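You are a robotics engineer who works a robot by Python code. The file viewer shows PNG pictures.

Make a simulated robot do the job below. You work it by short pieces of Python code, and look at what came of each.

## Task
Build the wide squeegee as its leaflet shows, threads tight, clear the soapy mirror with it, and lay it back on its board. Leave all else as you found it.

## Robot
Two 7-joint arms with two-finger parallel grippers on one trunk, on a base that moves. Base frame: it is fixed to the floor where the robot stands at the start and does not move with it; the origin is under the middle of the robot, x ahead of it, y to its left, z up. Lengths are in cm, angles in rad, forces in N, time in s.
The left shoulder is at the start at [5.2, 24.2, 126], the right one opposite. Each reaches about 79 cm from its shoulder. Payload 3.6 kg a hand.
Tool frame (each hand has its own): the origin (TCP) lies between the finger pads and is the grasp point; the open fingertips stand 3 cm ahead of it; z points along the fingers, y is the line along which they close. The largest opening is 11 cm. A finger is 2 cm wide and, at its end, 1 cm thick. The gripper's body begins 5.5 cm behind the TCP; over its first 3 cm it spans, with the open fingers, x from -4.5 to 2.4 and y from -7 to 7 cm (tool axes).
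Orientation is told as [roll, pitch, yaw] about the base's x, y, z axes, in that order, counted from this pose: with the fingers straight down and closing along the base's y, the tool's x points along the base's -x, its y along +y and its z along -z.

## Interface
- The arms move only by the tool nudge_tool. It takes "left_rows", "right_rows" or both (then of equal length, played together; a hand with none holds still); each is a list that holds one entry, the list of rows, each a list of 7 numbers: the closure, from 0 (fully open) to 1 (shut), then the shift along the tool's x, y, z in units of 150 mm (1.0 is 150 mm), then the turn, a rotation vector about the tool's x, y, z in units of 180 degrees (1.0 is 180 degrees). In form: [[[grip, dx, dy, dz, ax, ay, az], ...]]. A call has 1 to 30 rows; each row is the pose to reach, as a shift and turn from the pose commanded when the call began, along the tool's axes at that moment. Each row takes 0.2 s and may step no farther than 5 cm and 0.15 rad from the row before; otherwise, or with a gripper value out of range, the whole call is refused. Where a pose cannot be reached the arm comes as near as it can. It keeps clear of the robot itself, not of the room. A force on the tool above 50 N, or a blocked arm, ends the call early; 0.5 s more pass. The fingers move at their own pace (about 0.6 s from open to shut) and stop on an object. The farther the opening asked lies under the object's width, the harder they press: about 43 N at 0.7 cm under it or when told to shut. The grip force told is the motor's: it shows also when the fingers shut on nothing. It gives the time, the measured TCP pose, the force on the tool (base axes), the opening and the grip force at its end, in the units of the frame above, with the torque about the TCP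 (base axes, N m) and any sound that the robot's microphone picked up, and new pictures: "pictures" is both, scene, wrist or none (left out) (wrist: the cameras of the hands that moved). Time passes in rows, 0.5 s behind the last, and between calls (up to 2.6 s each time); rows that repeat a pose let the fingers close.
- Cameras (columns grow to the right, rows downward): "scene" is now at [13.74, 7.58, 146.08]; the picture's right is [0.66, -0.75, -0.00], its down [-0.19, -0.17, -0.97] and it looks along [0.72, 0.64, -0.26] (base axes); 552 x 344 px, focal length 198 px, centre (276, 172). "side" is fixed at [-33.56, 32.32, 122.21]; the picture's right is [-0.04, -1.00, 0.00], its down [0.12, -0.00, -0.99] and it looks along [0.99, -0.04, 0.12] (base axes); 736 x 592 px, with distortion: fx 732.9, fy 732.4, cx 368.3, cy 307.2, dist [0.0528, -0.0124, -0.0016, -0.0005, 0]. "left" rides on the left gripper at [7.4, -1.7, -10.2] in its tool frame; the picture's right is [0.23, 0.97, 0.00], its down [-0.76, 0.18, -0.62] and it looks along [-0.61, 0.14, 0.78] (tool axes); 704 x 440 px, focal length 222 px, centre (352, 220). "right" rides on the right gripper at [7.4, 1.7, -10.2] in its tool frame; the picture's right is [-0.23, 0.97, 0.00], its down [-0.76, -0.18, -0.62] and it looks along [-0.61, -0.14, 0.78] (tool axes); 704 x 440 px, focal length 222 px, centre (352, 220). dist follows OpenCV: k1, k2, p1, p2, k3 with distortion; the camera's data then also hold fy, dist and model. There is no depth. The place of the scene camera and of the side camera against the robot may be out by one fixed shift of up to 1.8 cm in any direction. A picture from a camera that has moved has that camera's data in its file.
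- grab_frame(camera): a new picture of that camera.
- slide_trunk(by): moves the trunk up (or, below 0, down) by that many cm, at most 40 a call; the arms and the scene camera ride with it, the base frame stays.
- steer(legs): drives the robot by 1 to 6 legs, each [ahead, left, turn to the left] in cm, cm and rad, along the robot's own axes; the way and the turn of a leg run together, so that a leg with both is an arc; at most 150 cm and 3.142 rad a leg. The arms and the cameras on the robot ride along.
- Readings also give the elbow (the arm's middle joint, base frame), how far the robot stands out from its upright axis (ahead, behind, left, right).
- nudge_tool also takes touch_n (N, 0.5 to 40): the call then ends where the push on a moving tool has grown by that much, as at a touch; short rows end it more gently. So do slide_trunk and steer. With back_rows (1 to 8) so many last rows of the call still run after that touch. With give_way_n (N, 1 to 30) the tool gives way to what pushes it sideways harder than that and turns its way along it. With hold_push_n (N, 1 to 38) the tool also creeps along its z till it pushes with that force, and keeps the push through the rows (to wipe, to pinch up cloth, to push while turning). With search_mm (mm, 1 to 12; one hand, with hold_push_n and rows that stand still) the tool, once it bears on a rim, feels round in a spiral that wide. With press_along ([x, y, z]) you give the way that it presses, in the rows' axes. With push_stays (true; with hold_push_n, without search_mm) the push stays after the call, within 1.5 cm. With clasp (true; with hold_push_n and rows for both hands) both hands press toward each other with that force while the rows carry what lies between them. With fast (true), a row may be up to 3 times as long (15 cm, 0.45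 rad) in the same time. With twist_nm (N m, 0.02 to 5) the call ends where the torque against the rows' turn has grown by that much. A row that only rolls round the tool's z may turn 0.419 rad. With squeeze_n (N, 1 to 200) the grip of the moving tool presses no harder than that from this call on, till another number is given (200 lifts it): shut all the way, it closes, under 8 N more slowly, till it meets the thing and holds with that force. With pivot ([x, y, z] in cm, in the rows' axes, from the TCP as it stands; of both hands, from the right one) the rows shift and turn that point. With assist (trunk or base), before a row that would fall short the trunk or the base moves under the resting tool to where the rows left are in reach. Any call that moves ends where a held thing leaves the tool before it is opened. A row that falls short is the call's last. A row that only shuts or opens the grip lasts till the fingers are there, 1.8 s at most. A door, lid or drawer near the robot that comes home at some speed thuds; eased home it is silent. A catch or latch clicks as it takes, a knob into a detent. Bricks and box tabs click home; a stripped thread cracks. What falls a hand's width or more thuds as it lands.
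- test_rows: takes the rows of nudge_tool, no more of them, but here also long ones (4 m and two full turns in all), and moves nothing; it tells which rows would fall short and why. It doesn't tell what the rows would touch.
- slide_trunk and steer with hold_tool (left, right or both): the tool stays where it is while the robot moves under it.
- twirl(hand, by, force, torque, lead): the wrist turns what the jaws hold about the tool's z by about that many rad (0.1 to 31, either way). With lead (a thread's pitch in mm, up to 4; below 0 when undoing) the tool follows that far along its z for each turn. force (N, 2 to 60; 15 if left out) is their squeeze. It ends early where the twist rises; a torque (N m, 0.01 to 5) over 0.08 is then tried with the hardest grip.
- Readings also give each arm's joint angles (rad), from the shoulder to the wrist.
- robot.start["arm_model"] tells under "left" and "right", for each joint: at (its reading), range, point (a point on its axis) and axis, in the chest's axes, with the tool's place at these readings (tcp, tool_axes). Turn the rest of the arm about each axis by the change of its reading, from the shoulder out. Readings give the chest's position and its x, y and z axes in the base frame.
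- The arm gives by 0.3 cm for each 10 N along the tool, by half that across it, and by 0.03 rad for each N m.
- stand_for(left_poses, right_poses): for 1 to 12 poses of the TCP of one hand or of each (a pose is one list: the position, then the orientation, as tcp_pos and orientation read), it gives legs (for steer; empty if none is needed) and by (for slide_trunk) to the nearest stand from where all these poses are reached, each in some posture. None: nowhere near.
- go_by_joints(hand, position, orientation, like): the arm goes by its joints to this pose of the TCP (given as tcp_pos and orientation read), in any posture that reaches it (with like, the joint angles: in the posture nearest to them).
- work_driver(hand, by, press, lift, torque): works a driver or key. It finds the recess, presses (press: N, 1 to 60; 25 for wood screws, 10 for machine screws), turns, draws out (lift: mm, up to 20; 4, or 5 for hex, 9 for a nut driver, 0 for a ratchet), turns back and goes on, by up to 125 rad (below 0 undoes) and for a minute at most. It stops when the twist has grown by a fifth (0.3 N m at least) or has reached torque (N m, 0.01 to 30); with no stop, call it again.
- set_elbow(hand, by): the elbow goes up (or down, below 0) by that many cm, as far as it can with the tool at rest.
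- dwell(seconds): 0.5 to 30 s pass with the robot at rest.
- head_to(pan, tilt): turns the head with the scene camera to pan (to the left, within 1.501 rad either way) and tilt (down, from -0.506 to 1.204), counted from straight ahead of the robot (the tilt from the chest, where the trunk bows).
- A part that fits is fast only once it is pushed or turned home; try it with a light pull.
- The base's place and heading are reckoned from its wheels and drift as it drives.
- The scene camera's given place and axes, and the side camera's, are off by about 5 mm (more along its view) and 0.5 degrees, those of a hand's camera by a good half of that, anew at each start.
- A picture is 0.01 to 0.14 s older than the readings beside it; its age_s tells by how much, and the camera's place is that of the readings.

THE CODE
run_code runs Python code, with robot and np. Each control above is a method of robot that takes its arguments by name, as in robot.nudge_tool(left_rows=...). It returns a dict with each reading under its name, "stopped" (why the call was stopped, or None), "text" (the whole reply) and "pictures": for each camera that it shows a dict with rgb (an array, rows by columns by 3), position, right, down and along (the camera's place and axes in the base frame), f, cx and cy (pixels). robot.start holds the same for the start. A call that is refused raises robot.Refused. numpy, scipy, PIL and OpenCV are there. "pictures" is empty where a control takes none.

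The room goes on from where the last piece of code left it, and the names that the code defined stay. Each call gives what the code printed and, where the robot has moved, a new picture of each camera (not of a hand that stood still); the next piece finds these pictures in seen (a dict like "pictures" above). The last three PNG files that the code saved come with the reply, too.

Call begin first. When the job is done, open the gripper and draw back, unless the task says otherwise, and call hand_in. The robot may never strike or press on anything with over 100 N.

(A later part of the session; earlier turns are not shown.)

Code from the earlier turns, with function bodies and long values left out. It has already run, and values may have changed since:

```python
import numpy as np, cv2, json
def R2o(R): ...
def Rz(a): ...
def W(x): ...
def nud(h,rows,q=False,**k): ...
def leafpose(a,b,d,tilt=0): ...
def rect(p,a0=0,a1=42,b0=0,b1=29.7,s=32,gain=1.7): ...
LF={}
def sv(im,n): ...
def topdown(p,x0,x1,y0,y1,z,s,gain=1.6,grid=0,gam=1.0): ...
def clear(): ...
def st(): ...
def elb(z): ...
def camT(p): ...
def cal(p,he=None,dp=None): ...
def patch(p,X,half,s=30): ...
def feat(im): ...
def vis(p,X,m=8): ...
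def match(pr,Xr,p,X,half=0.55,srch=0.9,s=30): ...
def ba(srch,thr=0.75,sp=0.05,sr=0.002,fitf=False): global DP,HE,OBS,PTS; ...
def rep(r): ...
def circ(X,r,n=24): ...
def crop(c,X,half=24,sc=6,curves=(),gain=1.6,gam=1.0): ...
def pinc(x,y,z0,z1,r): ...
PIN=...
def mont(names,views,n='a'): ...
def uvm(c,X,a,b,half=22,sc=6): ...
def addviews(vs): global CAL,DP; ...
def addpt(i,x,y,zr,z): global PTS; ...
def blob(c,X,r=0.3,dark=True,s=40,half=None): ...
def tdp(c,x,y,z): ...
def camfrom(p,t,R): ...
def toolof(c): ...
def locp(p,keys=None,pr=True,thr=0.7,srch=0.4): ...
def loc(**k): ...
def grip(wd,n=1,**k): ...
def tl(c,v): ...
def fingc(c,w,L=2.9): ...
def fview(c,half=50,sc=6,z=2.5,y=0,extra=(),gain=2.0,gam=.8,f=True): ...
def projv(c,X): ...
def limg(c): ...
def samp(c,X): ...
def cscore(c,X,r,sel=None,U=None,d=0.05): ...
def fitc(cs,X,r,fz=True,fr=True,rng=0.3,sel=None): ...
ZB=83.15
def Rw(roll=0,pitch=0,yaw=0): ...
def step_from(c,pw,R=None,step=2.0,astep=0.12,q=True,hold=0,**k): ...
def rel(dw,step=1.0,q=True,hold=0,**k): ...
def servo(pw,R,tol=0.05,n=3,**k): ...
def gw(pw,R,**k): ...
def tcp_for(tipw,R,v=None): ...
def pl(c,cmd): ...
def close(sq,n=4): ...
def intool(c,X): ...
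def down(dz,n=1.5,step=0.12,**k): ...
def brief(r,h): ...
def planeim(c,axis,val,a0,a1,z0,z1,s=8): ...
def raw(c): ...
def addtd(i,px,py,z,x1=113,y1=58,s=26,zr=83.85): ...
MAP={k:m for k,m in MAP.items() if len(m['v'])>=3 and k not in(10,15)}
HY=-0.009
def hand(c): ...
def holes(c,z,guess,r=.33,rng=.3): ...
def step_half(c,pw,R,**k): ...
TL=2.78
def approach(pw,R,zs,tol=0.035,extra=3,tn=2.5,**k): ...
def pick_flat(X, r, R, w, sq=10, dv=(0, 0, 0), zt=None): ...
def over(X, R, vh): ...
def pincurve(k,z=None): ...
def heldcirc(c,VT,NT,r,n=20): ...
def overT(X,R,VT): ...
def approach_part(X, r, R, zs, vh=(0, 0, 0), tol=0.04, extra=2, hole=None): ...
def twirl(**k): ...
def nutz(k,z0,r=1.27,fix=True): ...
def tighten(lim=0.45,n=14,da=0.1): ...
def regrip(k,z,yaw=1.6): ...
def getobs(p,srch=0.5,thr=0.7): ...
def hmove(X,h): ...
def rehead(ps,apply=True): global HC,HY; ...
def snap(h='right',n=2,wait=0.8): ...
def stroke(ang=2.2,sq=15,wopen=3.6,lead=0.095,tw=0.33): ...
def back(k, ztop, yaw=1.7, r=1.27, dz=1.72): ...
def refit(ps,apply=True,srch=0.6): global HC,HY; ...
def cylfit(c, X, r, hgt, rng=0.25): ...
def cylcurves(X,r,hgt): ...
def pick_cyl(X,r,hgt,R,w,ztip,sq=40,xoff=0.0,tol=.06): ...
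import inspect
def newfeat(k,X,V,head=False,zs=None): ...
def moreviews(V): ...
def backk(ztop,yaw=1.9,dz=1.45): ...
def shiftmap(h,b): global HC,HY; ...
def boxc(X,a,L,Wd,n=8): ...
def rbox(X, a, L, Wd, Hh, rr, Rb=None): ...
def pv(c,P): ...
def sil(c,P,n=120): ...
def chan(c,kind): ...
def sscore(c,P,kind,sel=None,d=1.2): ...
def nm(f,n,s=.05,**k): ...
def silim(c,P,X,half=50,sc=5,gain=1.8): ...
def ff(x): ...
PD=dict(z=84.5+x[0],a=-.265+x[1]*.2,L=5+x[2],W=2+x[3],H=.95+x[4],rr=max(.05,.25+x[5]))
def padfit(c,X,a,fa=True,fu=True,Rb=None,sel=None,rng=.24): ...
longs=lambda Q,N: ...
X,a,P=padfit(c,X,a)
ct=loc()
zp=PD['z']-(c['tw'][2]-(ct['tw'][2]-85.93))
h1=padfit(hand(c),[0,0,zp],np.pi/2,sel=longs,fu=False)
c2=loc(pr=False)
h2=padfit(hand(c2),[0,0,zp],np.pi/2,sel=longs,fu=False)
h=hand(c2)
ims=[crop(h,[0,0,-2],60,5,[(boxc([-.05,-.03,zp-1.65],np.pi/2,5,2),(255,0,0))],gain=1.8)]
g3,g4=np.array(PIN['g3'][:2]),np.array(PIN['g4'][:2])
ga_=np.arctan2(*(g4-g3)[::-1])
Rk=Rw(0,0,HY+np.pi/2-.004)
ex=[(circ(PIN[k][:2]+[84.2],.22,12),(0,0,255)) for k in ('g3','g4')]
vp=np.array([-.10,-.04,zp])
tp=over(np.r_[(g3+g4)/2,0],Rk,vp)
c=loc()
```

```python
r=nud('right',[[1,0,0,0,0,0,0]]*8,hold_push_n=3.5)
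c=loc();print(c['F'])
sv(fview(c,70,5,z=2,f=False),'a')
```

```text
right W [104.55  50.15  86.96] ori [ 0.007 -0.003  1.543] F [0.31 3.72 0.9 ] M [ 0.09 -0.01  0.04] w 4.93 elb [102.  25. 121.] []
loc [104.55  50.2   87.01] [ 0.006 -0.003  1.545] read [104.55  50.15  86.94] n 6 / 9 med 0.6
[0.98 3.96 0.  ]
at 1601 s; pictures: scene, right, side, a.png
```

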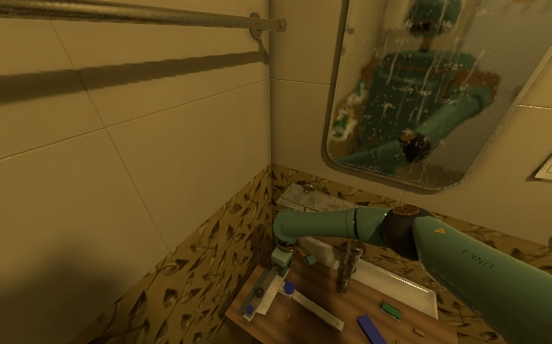

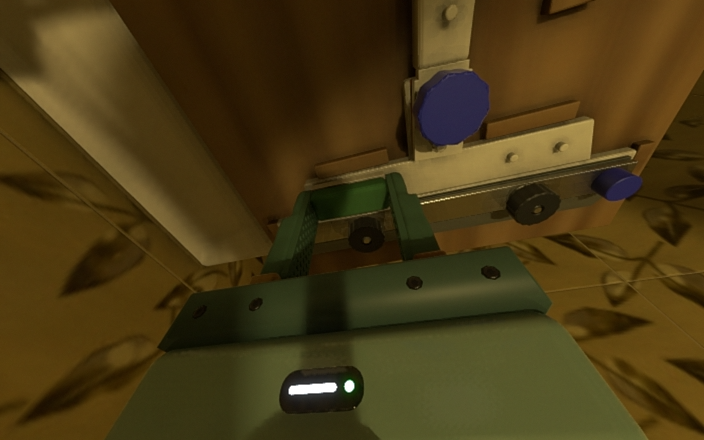

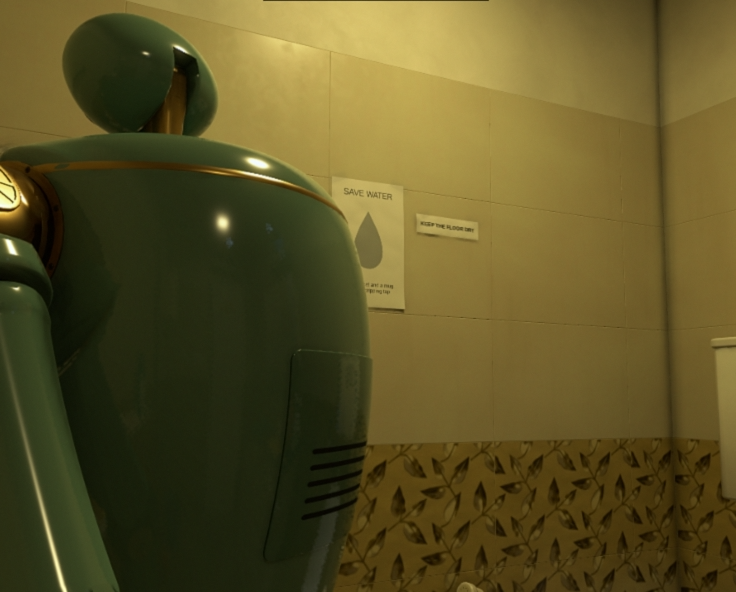

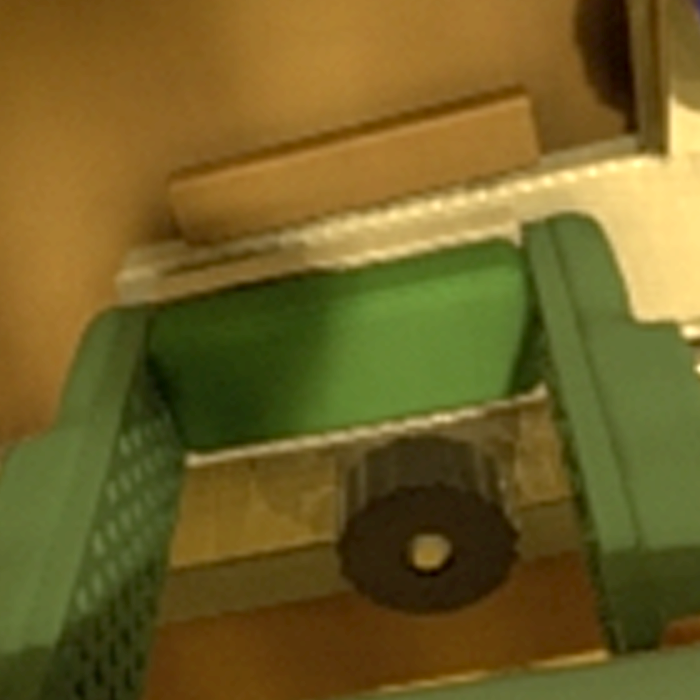

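```python
r=rel([0.0,0.07,0],step=.1,q=False,hold=2)
r=nud('right',[[1,0,0,0,0,0,0]]*10,hold_push_n=8)
c=loc();print(c['F'])
```

```text
right W [104.58  50.16  86.91] ori [ 0.008 -0.003  1.542] F [-1.28  3.15  0.3 ] M [ 0.07 -0.01  0.04] w 4.93 elb [102.  25. 121.] []
right W [104.59  50.25  86.95] ori [ 0.002 -0.002  1.542] F [0.59 1.71 7.4 ] M [-0.03 -0.15  0.05] w 4.93 elb [102.  25. 120.] ['heard: snap']
loc [104.58  50.24  86.92] [-0.001 -0.001  1.544] read [104.6   50.24  86.95] n 5 / 11 med 1.0
[0.17 2.24 8.4 ]
at 1605 s; pictures: scene, side
```

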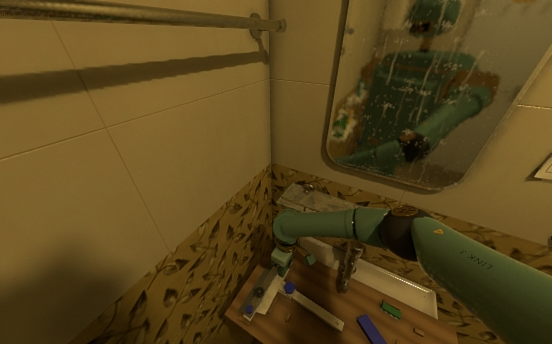

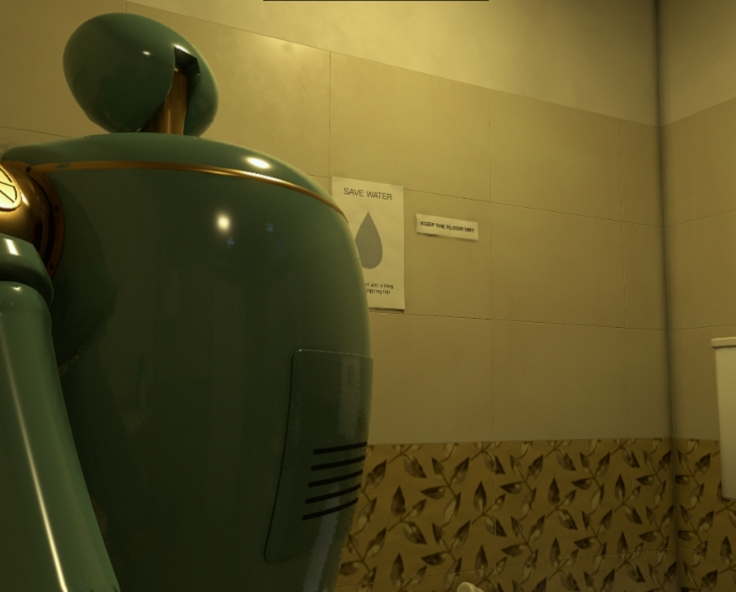

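```python
grip(5.9,4);rel([-.0,0,3.3],step=.8)
for k in (7,41,42): MAP.pop(k,None)
gw([101,50,91.5],Rk);c=loc();V=[c]
Xf,af,P=padfit(c,np.r_[(g3+g4)/2,83.88+1.65],HY);print(Xf,af,(g3+g4)/2)
ims=[silim(c,P,Xf,60,5)]
gw([96,36,95],Rw(0,0,0.8));elb(125);gw([98,22,94],Rw(0,-.1,0))
Rp=Rw(0,-.22,0);grip(6.4,3)
Xb=np.array([107.9,17.6,84.8])
gw(overT(Xb+[0,0,3],Rp,[0,0,TL]),Rp);st();c=loc()
Xb,ab,P=padfit(c,Xb,1.55,rng=.48);print(Xb,ab)
ims.append(silim(c,P,Xb,60,5));sv(np.hstack(ims),'a')
```

```text
loc [101.12  49.94  91.46] [0.006 0.003 1.552] read [101.13  49.91  91.54] n 12 / 13 med 0.5
[104.697  50.214  85.53 ] -0.019455750144231454 [104.6    50.074]
tcp [107.48  17.52  90.4 ] [-0.005 -0.214  0.003] F [ 0.54 -0.03 -0.4 ] w 6.45 elb [103.56  -3.77 128.45] q [ 1.24  1.29 -2.07  2.04  1.02 -1.1   2.16] (1.0, 'wrist', 'glass')
loc [107.58  17.57  90.41] [-0.005 -0.217  0.003] read [107.47  17.55  90.45] n 0 / 0 med None
[107.997  17.797  84.8  ] 1.4742796094100146
at 1616 s; pictures: scene, right, side, a.png
```

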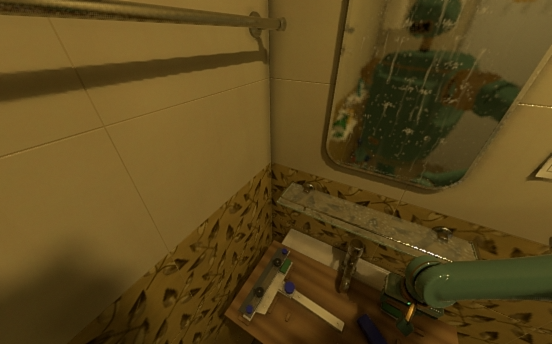

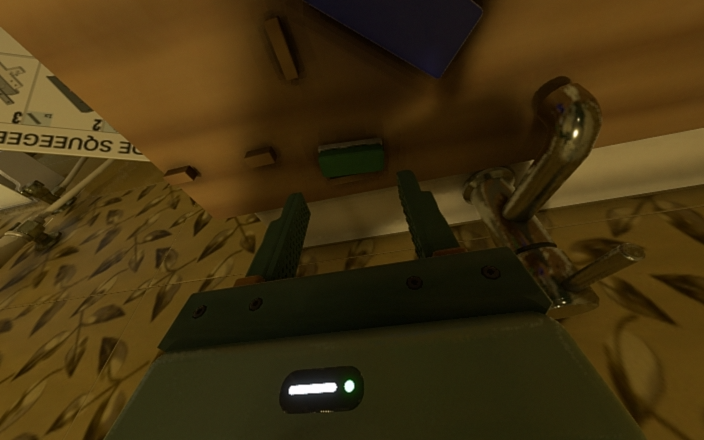

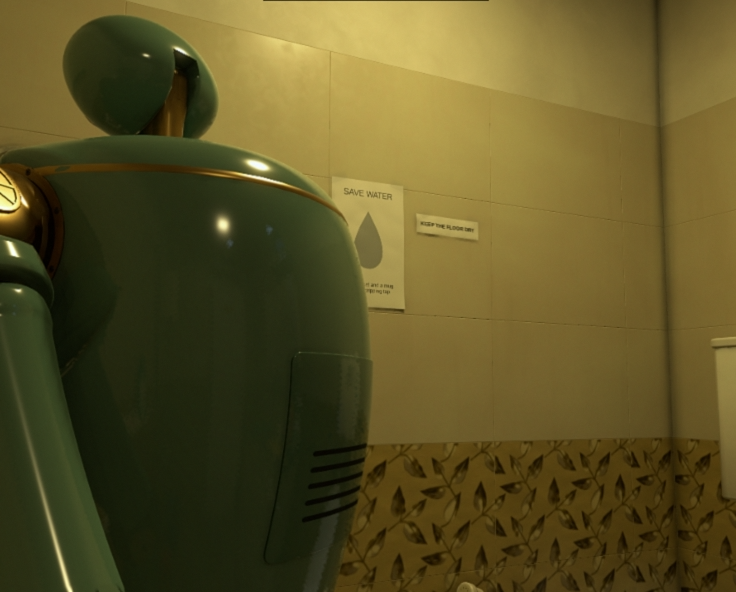

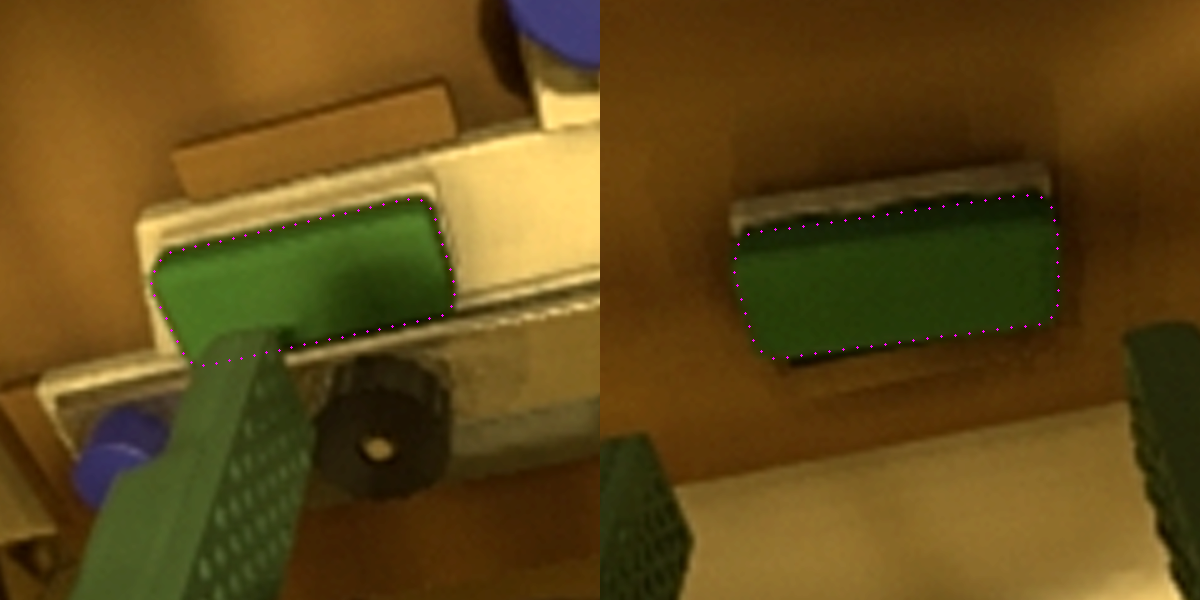

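```python
Xb[2]=85.0;Xb[0]-=.2
PIT=-.24
for dz in (2.2,1.0,0.3,0.0):
    Xb,ab,P=padfit(c,Xb,ab);Rp=Rw(0,PIT,ab-np.pi/2);t=overT([Xb[0]+.15,Xb[1],83.6],Rp,[0,0,TL]);print(Xb.round(2),round(ab,3),(t-c['tw']).round(2),clear())
    r=step_half(c,t+[0,0,dz],Rp,step=.4,touch_n=3);c=loc(pr=False)
    if r['stopped']: break
Xb,ab,P=padfit(c,Xb,ab);print(Xb.round(2),round(ab,3),(t-c['tw']).round(2),clear())
ims=[silim(c,P,Xb,60,4,gain=2.5)]
r=down(.5,2.5,step=.1,q=False);ct=loc();rel([0,0,.15],step=.15)
zoff=ct['tw'][2]-(ZB+TL*np.cos(PIT)+1.0*abs(np.sin(PIT)));print('zoff',zoff)
close(20);c=loc()
X1,a1,P=padfit(c,Xb+[0,0,0],ab,sel=longs);print(X1,a1,intool(c,X1))
ims.append(silim(c,P,X1,60,4,gain=2.5))
ims.append(crop(c,X1,60,4,[(boxc([X1[0],X1[1],ZB],a1,5,2),(255,0,0))],gain=2.5))
sv(np.hstack(ims),'a');cB=c
```

```text
[107.85  17.81  85.  ] 1.474 [-0.23  0.3  -4.11] (1.0, 'wrist', 'glass')
[107.83  17.79  85.  ] 1.469 [ 0.2   0.04 -2.4 ] (2.0, 'fore', 'glass')
[107.74  17.8   85.  ] 1.469 [-0.06  0.03 -1.05] (1.7, 'fore', 'glass')
[107.77  17.8   85.  ] 1.469 [ 0.08 -0.01 -0.38] (1.6, 'fore', 'glass')
[107.75  17.7   85.  ] 1.466 [-0.01  0.04  0.02] (1.4, 'fore', 'glass')
right W [107.28  17.94  86.  ] ori [-0.002 -0.235 -0.095] F [-0.57 -0.28  1.9 ] M [0.03 0.04 0.04] w 6.45 elb [105.  -2. 126.] ["stopped in row 4 (right hand): the force on the tool changed by as much as was asked; the commanded pose now lies on the row's line, as far along as the tool got"]
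loc [107.28  17.79  86.05] [-0.    -0.237 -0.095] read [107.23  17.72  85.93] n 0 / 0 med None
zoff -0.039377940960733326
closed w 4.93 ff 15.9 F [ 0.03  0.54 -0.6 ] None
loc [107.22  17.88  86.26] [ 0.002 -0.24  -0.094] read [107.2   17.87  86.22] n 0 / 0 med None
[107.906  17.789  85.   ] 1.4705820701693475 [-0.371 -0.03   1.384]
at 1628 s; pictures: scene, right, side, a.png
```

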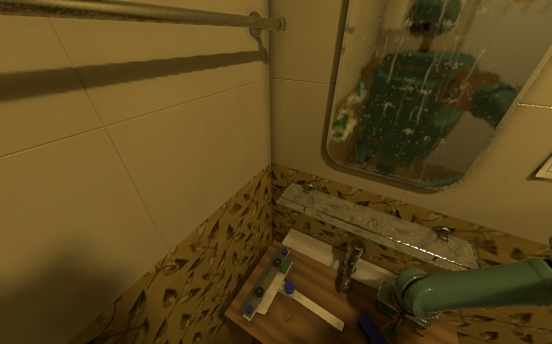

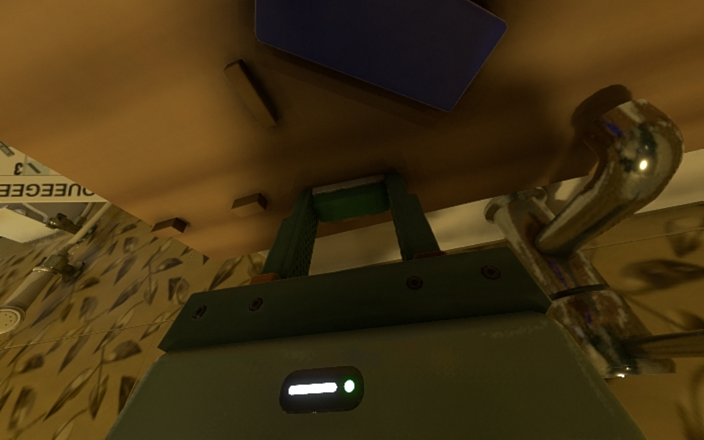

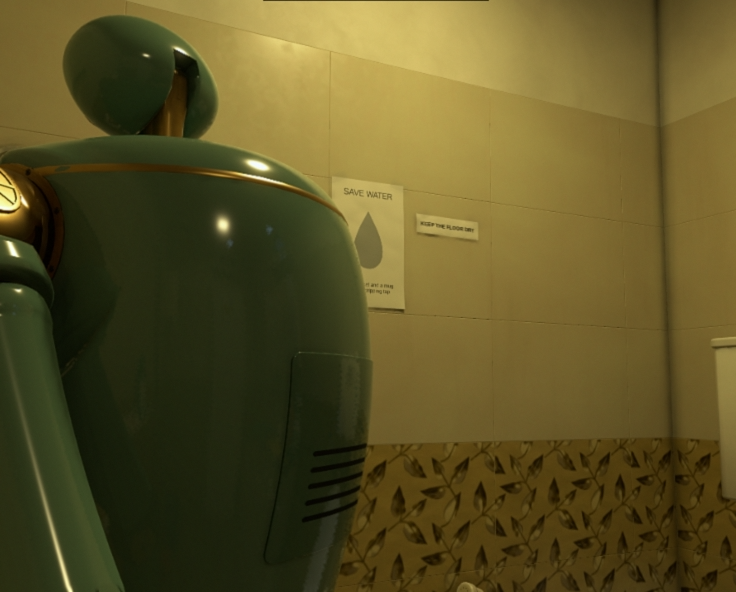

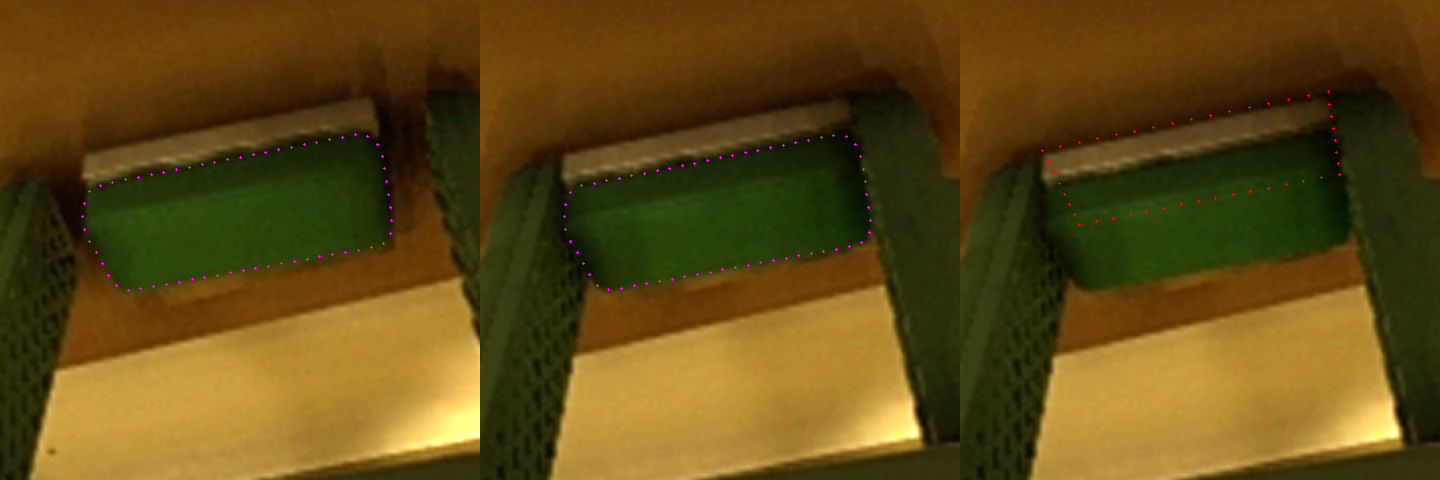

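```python
VT=intool(cB,[107.96,17.785,ZB]);VT[1]=-.04;print(VT)
Rrel=cB['Rw'].T@Rz(a1)   # pad axes in the tool
rel([-.3,0,1.5],step=.4);c2=loc(pr=False)
print(padfit(cB,X1,a1,sel=longs)[:2])
cc=camfrom({k:v for k,v in c2.items() if not k.startswith('_')},cB['t'],cB['Rt']);print(padfit(cc,X1,a1,sel=longs)[:2])
gw([100,22,93],Rw(0,PIT,0));gw([96,36,95],Rw(0,PIT,0.8));elb(125)
g1,g2=np.array(PIN['g1'][:2]),np.array(PIN['g2'][:2])
Rk=Rz(HY+np.pi)@Rrel.T;print(R2o(Rk))
tp=overT(np.r_[(g1+g2)/2,83.88],Rk,VT);print(tp)
gw(tp+[0,1.5,4],Rk);c=loc();st()
ex=[(circ(PIN[k][:2]+[84.2],.22,12),(0,0,255)) for k in ('g1','g2')]
sv(crop(c,np.r_[(g1+g2)/2,84.2],60,6,ex,gain=1.5),'a')
```

```text
[ 0.017 -0.04   3.193]
(array([107.906,  17.789,  85.   ]), np.float64(1.4705820701693475))
(array([107.86 ,  17.814,  85.   ]), np.float64(1.4846120001894354))
[ 0.001 -0.24   1.557]
[92.582 49.59  86.986]
loc [92.9  50.93 91.21] [ 0.005 -0.237  1.555] read [92.92 50.91 91.33] n 7 / 10 med 0.4
tcp [92.92 50.91 91.33] [ 0.006 -0.237  1.555] F [ 0.18 -0.09  0.2 ] w 4.93 elb [104.23  23.79 123.6 ] q [ 1.32  0.37 -1.98  1.66  1.33 -1.06  0.96] (6.4, 'elbow', 'glass')
at 1635 s; pictures: scene, right, side, a.png
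```

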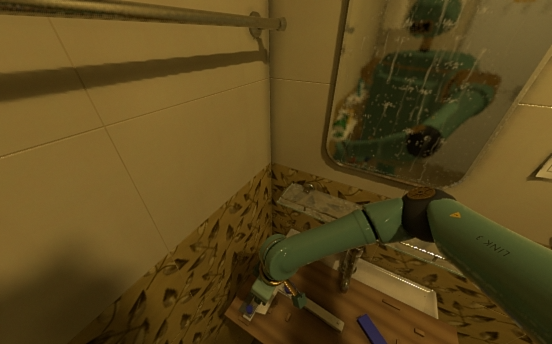

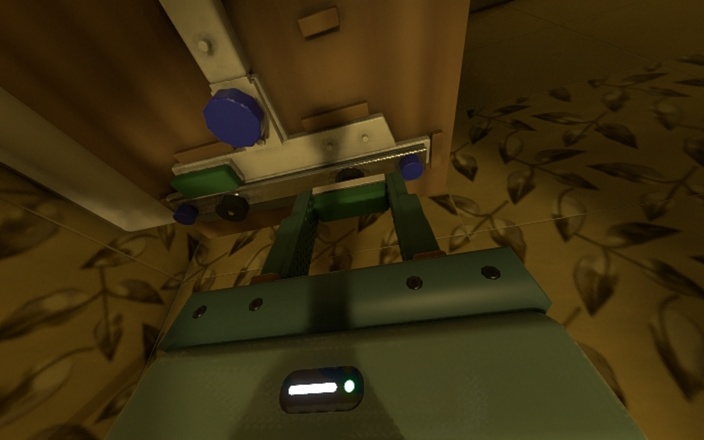

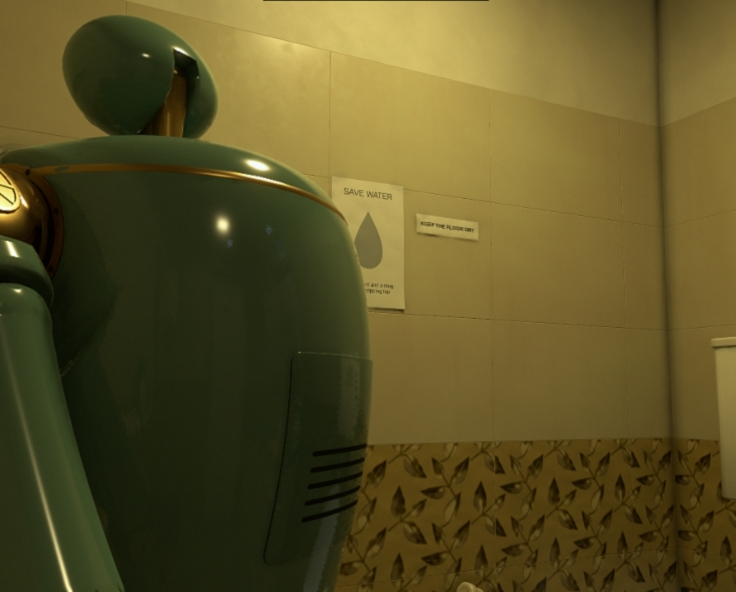

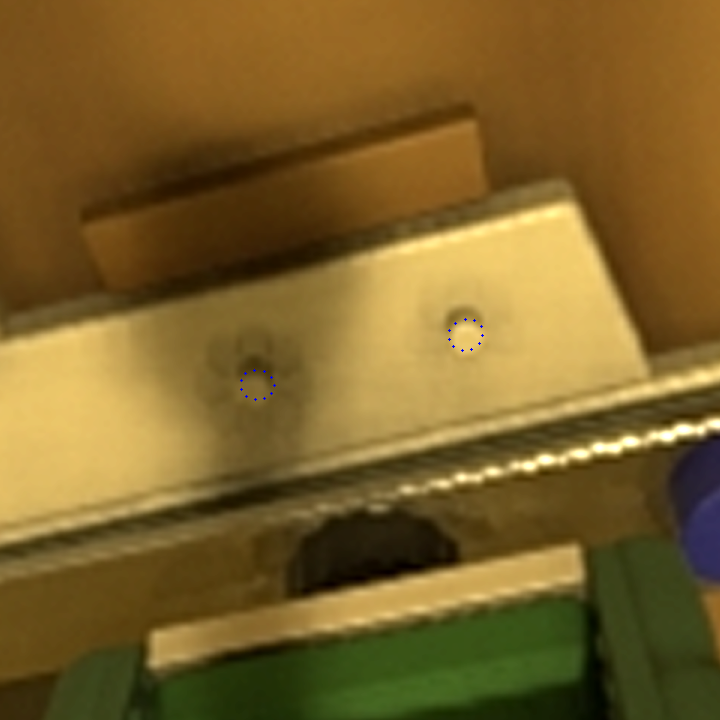

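```python
VT[0]+=.025;Rk=Rz(-.007)@Rk
tp=overT(np.r_[(g1+g2)/2,83.88],Rk,VT)
gw(tp+[0,0,2.9],Rk)
c=approach(tp[:2],Rk,[tp[2]+1.7,tp[2]+1.0,tp[2]+.62],tol=.04,extra=2)
r=step_half(c,tp-[0,0,.1],Rk,step=.1,touch_n=2.5);c=loc();print(c['F'],tp)
pa=(c['Rw'].T@[0,0,-1]).tolist()
r=nud('right',[[1,0,0,0,0,0,0]]*8,hold_push_n=3.5,press_along=pa)
c=loc();print(c['F'],c['tw']-tp)
sv(fview(c,70,5,z=2,f=False),'a')
```

```text
z 88.7 err [0.197 0.013] [-0.002  0.003  0.003] n 5 F [ 0.03  0.54 -0.4 ]
 z 87.94 err [0.143 0.045] [ 0.003 -0.005  0.003] n 5 F [ 0.36 -0.17 -0.2 ]
 z 87.54 err [ 0.007 -0.035] [ 0.003 -0.005  0.003] n 5 F [-0.34 -0.72 -0.3 ]
right W [92.61 49.56 87.46] ori [ 0.    -0.241  1.549] F [ 0.28 -0.57  0.4 ] M [-0.07  0.01  0.  ] w 4.93 elb [104.  23. 121.] ["stopped in row 5 (right hand): the force on the tool changed by as much as was asked; the commanded pose now lies on the row's line, as far along as the tool got"]
loc [92.58 49.66 87.39] [-0.    -0.241  1.548] read [92.62 49.56 87.46] n 5 / 8 med 0.4
[-0.22 -0.01  0.7 ] [92.577 49.615 86.992]
right W [92.43 49.6  87.06] ori [ 0.002 -0.241  1.547] F [ 1.29 -1.49  4.4 ] M [-0.05  0.05 -0.02] w 4.93 elb [103.  23. 121.] ['heard: snap']
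loc [92.6  49.63 87.01] [ 0.002 -0.241  1.549] read [92.43 49.6  87.06] n 3 / 8 med 0.9
[ 1.5  -0.81  4.6 ] [0.024 0.017 0.013]
at 1647 s; pictures: scene, right, side, a.png
```

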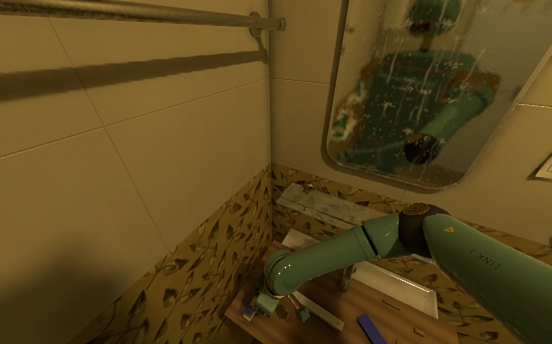

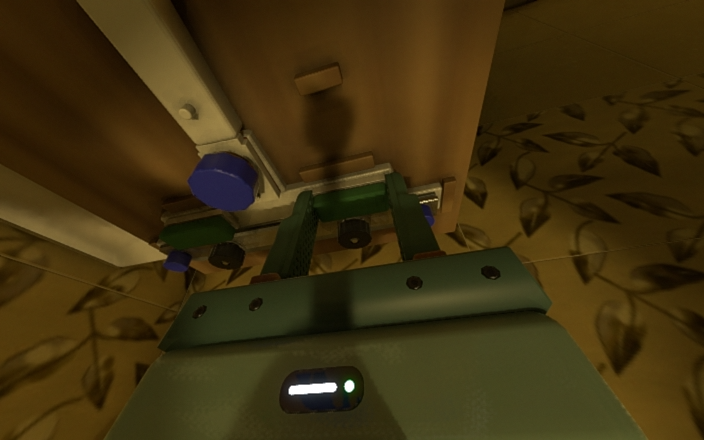

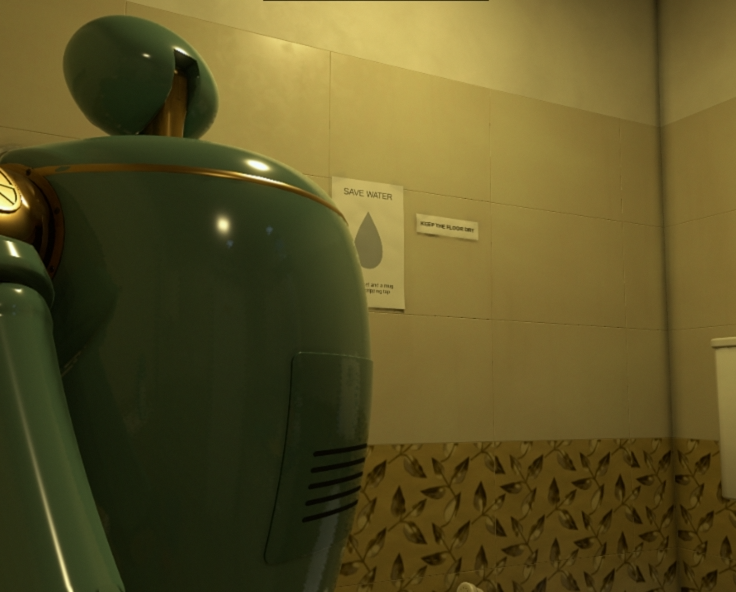

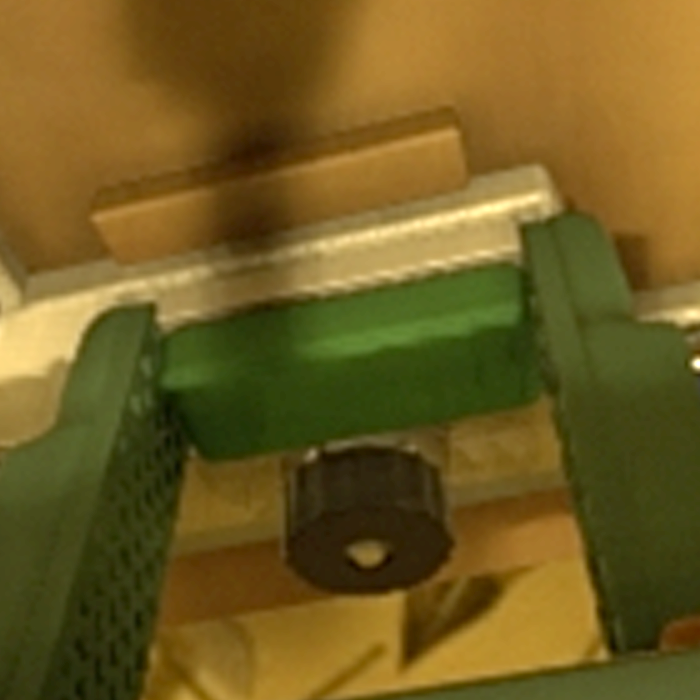

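```python
r=nud('right',[[1,0,0,0,0,0,0]]*4,hold_push_n=6.5,press_along=pa)
grip(5.9,4);rel([0,-.6,3.8],step=.8)
for k in (9,39,40): MAP.pop(k,None)
Rk=Rw(0,0,1.55);gw([95,48,92],Rk)
V=[]
for p in ([98.3,49.5,91.5],[95.3,45,91.5],[101.3,45,91.5]):
    gw(p,Rk);V.append(snap())
refit(V);V=[locp(p) for p in V]
sv(np.hstack([topdown(x,84,112,36,56,84.7,20,grid=2) for x in V[:3]]),'b')
import os
print(os.getcwd(),[(f,os.path.getsize(f)//1000) for f in os.listdir('.') if f.endswith('.png')])
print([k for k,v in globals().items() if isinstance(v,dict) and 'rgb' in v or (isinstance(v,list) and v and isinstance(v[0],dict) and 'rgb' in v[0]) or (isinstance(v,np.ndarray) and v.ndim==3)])
```

```text
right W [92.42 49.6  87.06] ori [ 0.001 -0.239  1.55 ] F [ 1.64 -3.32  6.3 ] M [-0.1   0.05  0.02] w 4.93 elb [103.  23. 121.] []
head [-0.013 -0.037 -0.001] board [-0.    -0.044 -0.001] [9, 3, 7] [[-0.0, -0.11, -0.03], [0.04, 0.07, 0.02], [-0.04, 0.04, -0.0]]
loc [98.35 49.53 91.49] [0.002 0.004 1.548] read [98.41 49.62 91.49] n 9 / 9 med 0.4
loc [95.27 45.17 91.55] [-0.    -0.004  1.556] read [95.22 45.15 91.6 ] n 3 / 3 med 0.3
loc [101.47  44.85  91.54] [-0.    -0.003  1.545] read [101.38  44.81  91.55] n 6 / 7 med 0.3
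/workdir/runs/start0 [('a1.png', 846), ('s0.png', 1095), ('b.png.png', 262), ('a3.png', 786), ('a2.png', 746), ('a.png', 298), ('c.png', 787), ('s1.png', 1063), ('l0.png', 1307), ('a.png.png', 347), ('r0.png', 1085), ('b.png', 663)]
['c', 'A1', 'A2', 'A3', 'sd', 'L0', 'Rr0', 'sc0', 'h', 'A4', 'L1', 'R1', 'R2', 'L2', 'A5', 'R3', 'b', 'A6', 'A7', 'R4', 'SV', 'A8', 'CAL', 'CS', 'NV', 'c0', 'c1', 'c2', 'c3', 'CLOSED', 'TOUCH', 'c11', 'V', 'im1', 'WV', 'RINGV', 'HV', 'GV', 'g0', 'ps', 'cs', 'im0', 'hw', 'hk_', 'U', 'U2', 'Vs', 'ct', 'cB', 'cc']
at 1656 s; pictures: scene, right, side, b.png
```

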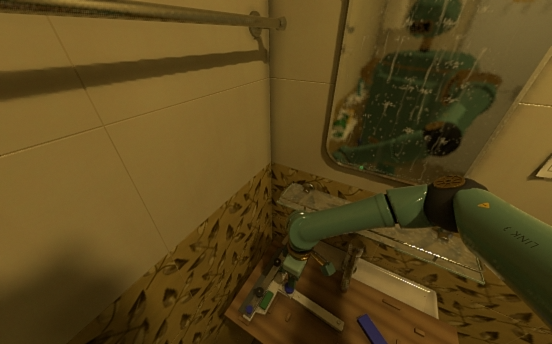

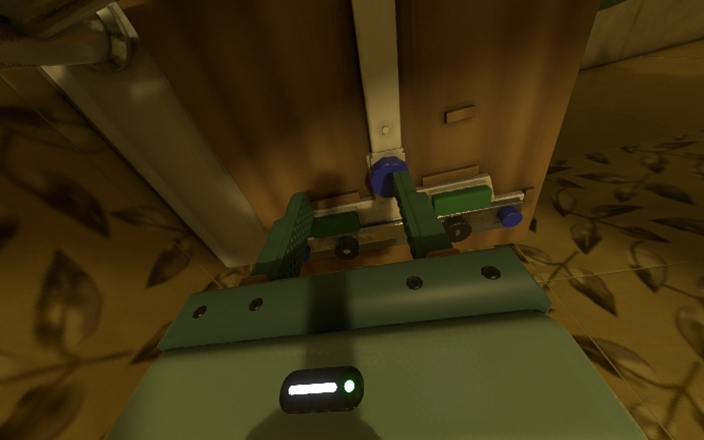

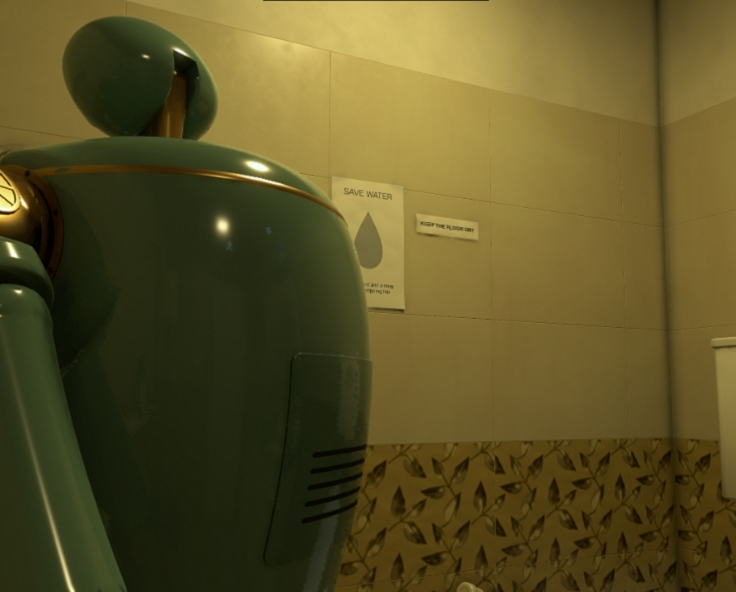

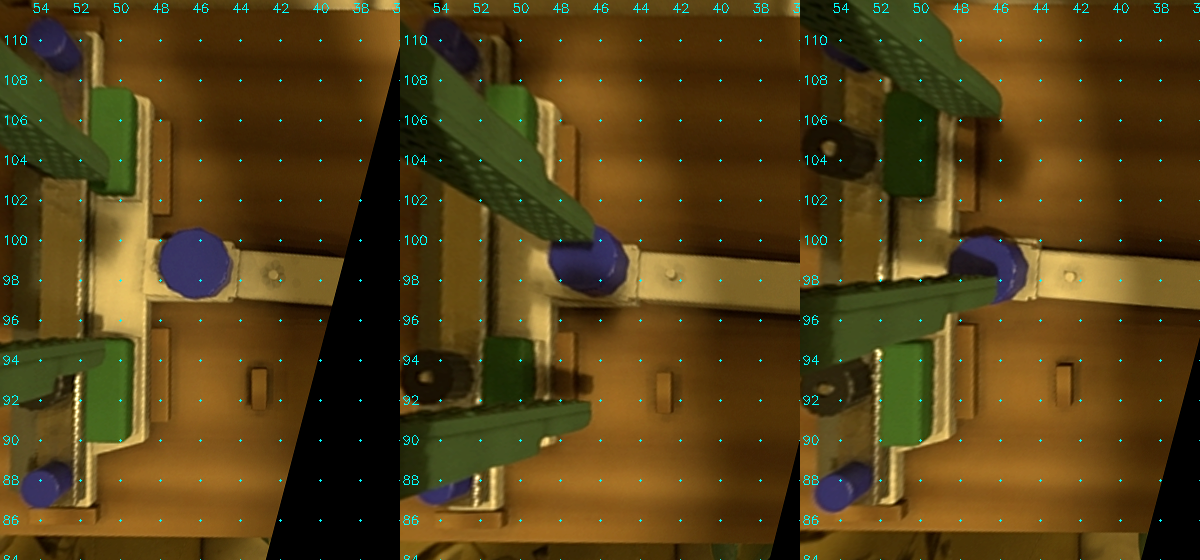

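```python
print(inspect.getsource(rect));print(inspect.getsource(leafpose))
for k in ('L0','L1','L2','R1','R2','R3','R4','Rr0','SV','NV'):
    v=globals()[k];print(k,type(v),len(v), W(v['position']) if isinstance(v,dict) and 'position' in v else '')
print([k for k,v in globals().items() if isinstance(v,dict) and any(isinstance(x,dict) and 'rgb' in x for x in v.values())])
```

```text
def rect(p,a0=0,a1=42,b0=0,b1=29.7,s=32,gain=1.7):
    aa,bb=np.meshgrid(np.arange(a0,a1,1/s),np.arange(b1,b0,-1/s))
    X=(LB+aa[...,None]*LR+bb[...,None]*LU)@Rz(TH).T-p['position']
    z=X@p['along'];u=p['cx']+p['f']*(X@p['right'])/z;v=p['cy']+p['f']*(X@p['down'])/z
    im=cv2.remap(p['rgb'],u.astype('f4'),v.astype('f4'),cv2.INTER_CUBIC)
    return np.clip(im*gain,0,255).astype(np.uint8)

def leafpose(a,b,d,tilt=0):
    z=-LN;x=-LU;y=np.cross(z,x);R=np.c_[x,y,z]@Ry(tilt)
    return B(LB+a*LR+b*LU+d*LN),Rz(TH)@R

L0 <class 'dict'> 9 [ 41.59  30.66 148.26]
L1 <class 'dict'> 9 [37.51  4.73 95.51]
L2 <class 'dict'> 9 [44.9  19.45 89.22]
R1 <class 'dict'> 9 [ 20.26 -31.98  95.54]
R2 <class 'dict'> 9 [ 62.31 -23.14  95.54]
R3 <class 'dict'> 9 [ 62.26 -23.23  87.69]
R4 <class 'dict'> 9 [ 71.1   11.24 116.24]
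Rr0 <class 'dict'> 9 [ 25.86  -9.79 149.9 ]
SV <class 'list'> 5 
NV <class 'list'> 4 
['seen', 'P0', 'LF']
at 1656 s; pictures: none, as the robot has not moved
```

```python
print(list(LF.keys()))
ks=list(LF.keys())
ims=[cv2.resize(rect(LF[k],s=12),None,fx=.7,fy=.7) for k in ks]
while len(ims)%4: ims.append(ims[0]*0)
sv(np.vstack([np.hstack(ims[i:i+4]) for i in range(0,len(ims),4)]),'a')
```

```text
[(29, 25.5), (15, 25.5), (15, 17), (29, 17), (34, 8.0), (24, 8.0), (13, 8.0)]
at 1656 s; pictures: a.png
```

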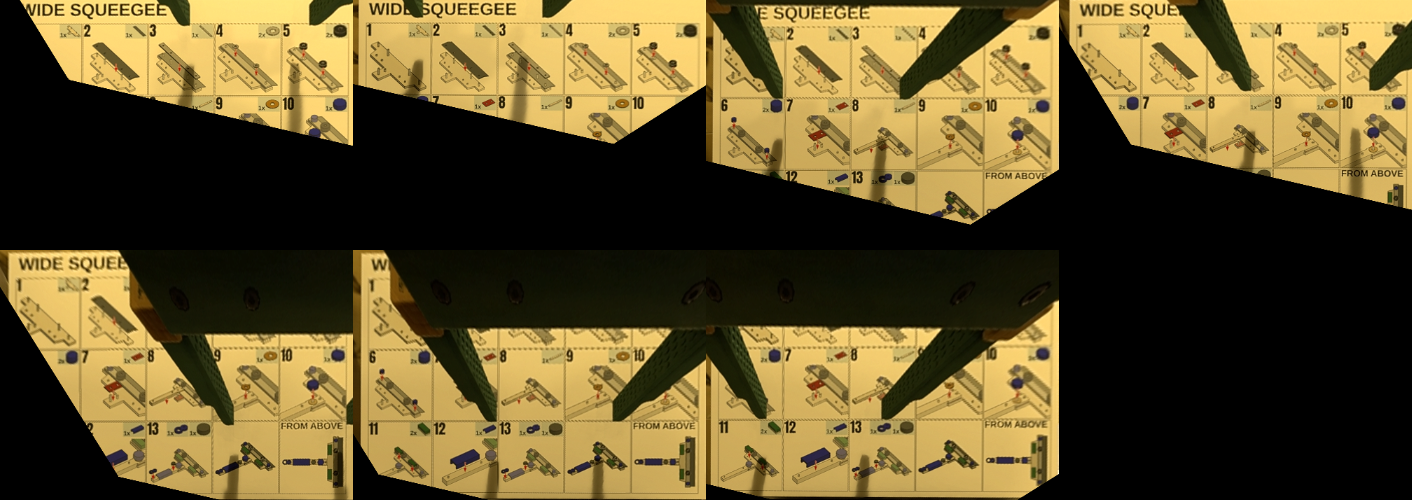

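```python
a=rect(LF[(13,8.0)],9,17.5,0.5,9.7,s=70,gain=1.8);b=rect(LF[(24,8.0)],17,25.5,0.5,9.7,s=70,gain=1.8)
sv(np.hstack([a,b]),'a')
a=rect(LF[(34,8.0)],25,33.5,0.5,9.7,s=80,gain=1.8);b=rect(LF[(34,8.0)],33,41.5,0.5,9.7,s=80,gain=1.8)
sv(np.hstack([a,b]),'b')
```

```text
at 1656 s; pictures: a.png, b.png
```

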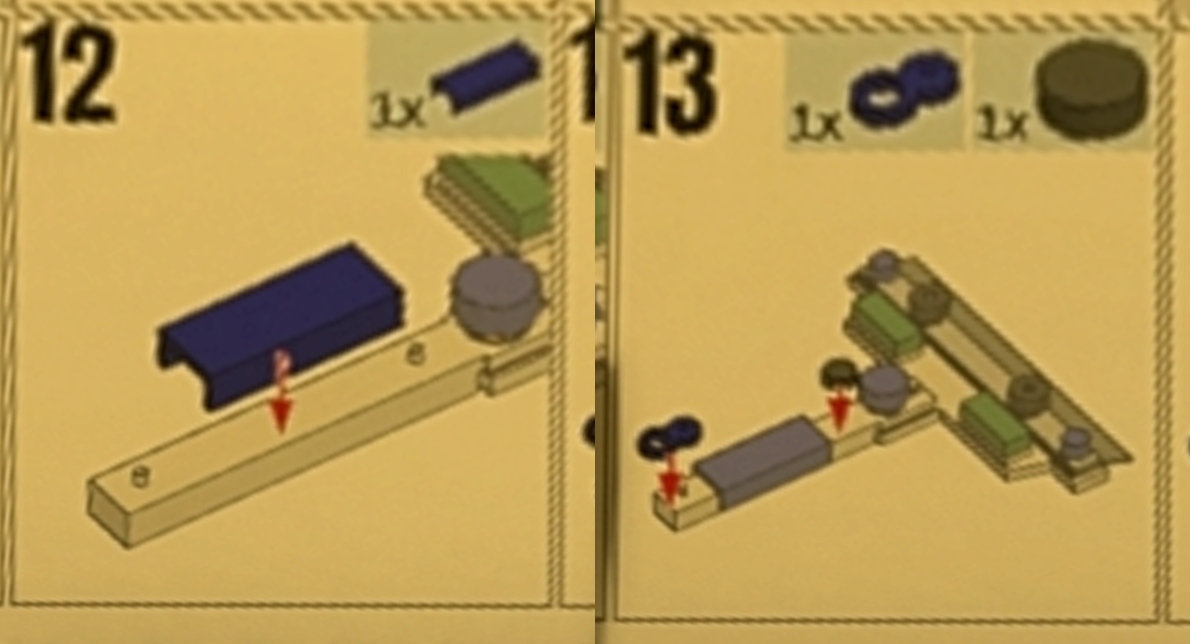

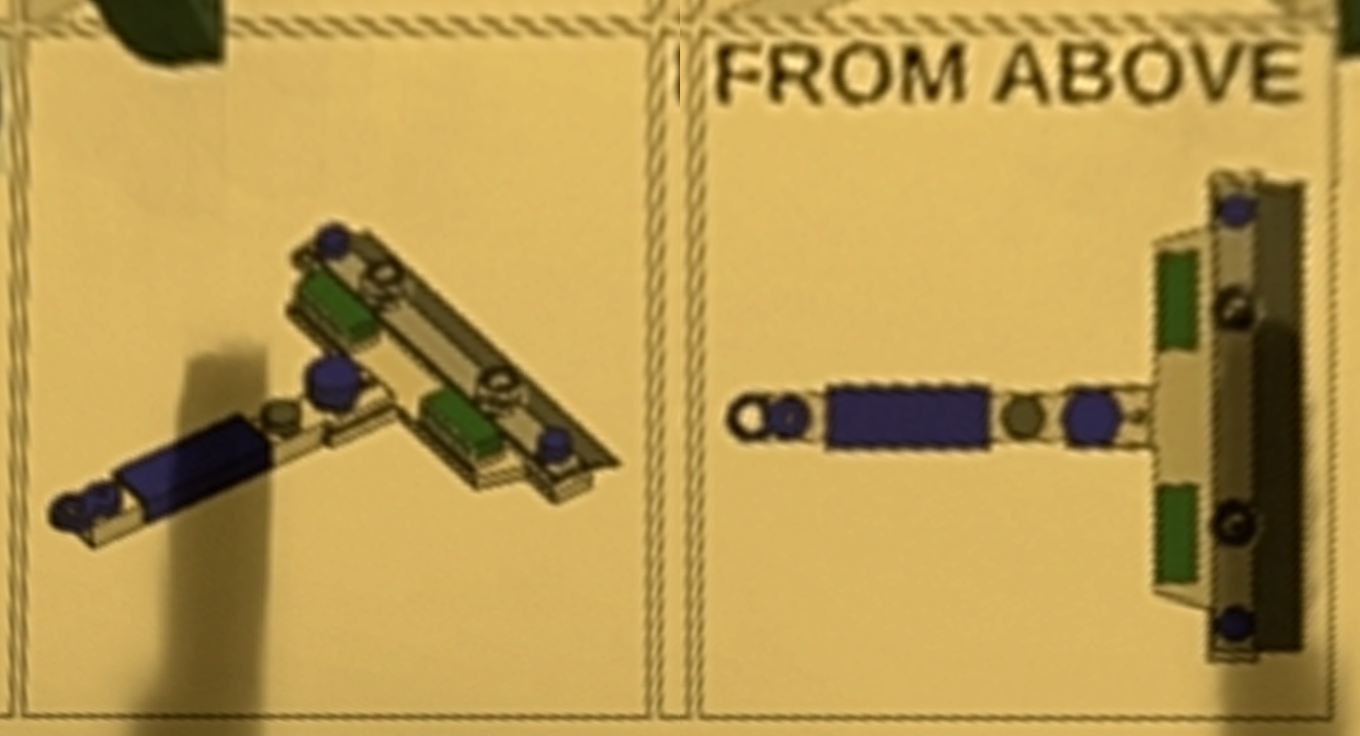

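```python
moreviews(V)
Rk=Rw(0,0,1.48);HVs=[]
for p in ([100.5,38,91],[97.6,37,91],[94.5,37.5,91]):
    gw(p,Rk);HVs.append(loc())
for X in ([98.25,42.3,85.1],[97.2,30.5,85.1]):
    print(fitc(HVs,X,.23,rng=.36))
    print([fitc([x],X,.23,fz=False,fr=False,rng=.36)[0].round(2) for x in HVs])
sv(np.hstack([topdown(x,90,104,26,46,84.7,24,grid=1,gain=1.8) for x in HVs]),'b')
```

```text
views added 9
views added 2
views added 5
loc [100.54  38.02  90.89] [-0.002 -0.002  1.482] read [100.38  37.95  90.91] n 1 / 2 med 0.55
loc [97.61 37.09 91.09] [-0.002  0.004  1.482] read [97.67 37.06 91.03] n 1 / 1 med 0.1
loc [94.56 37.69 90.95] [-0.002  0.003  1.483] read [94.67 37.69 91.  ] n 2 / 2 med 0.2
(array([98.155, 42.402, 84.661]), np.float64(0.165474192647508))
[array([98.16, 42.1 , 85.1 ]), array([98.1 , 42.09, 85.1 ]), array([98.02, 42.11, 85.1 ])]
(array([97.237, 30.401, 85.373]), np.float64(0.23715471883208675))
[array([97.21, 30.42, 85.1 ]), array([97.29, 30.39, 85.1 ]), array([97.32, 30.41, 85.1 ])]
at 1661 s; pictures: scene, right, side, b.png
```

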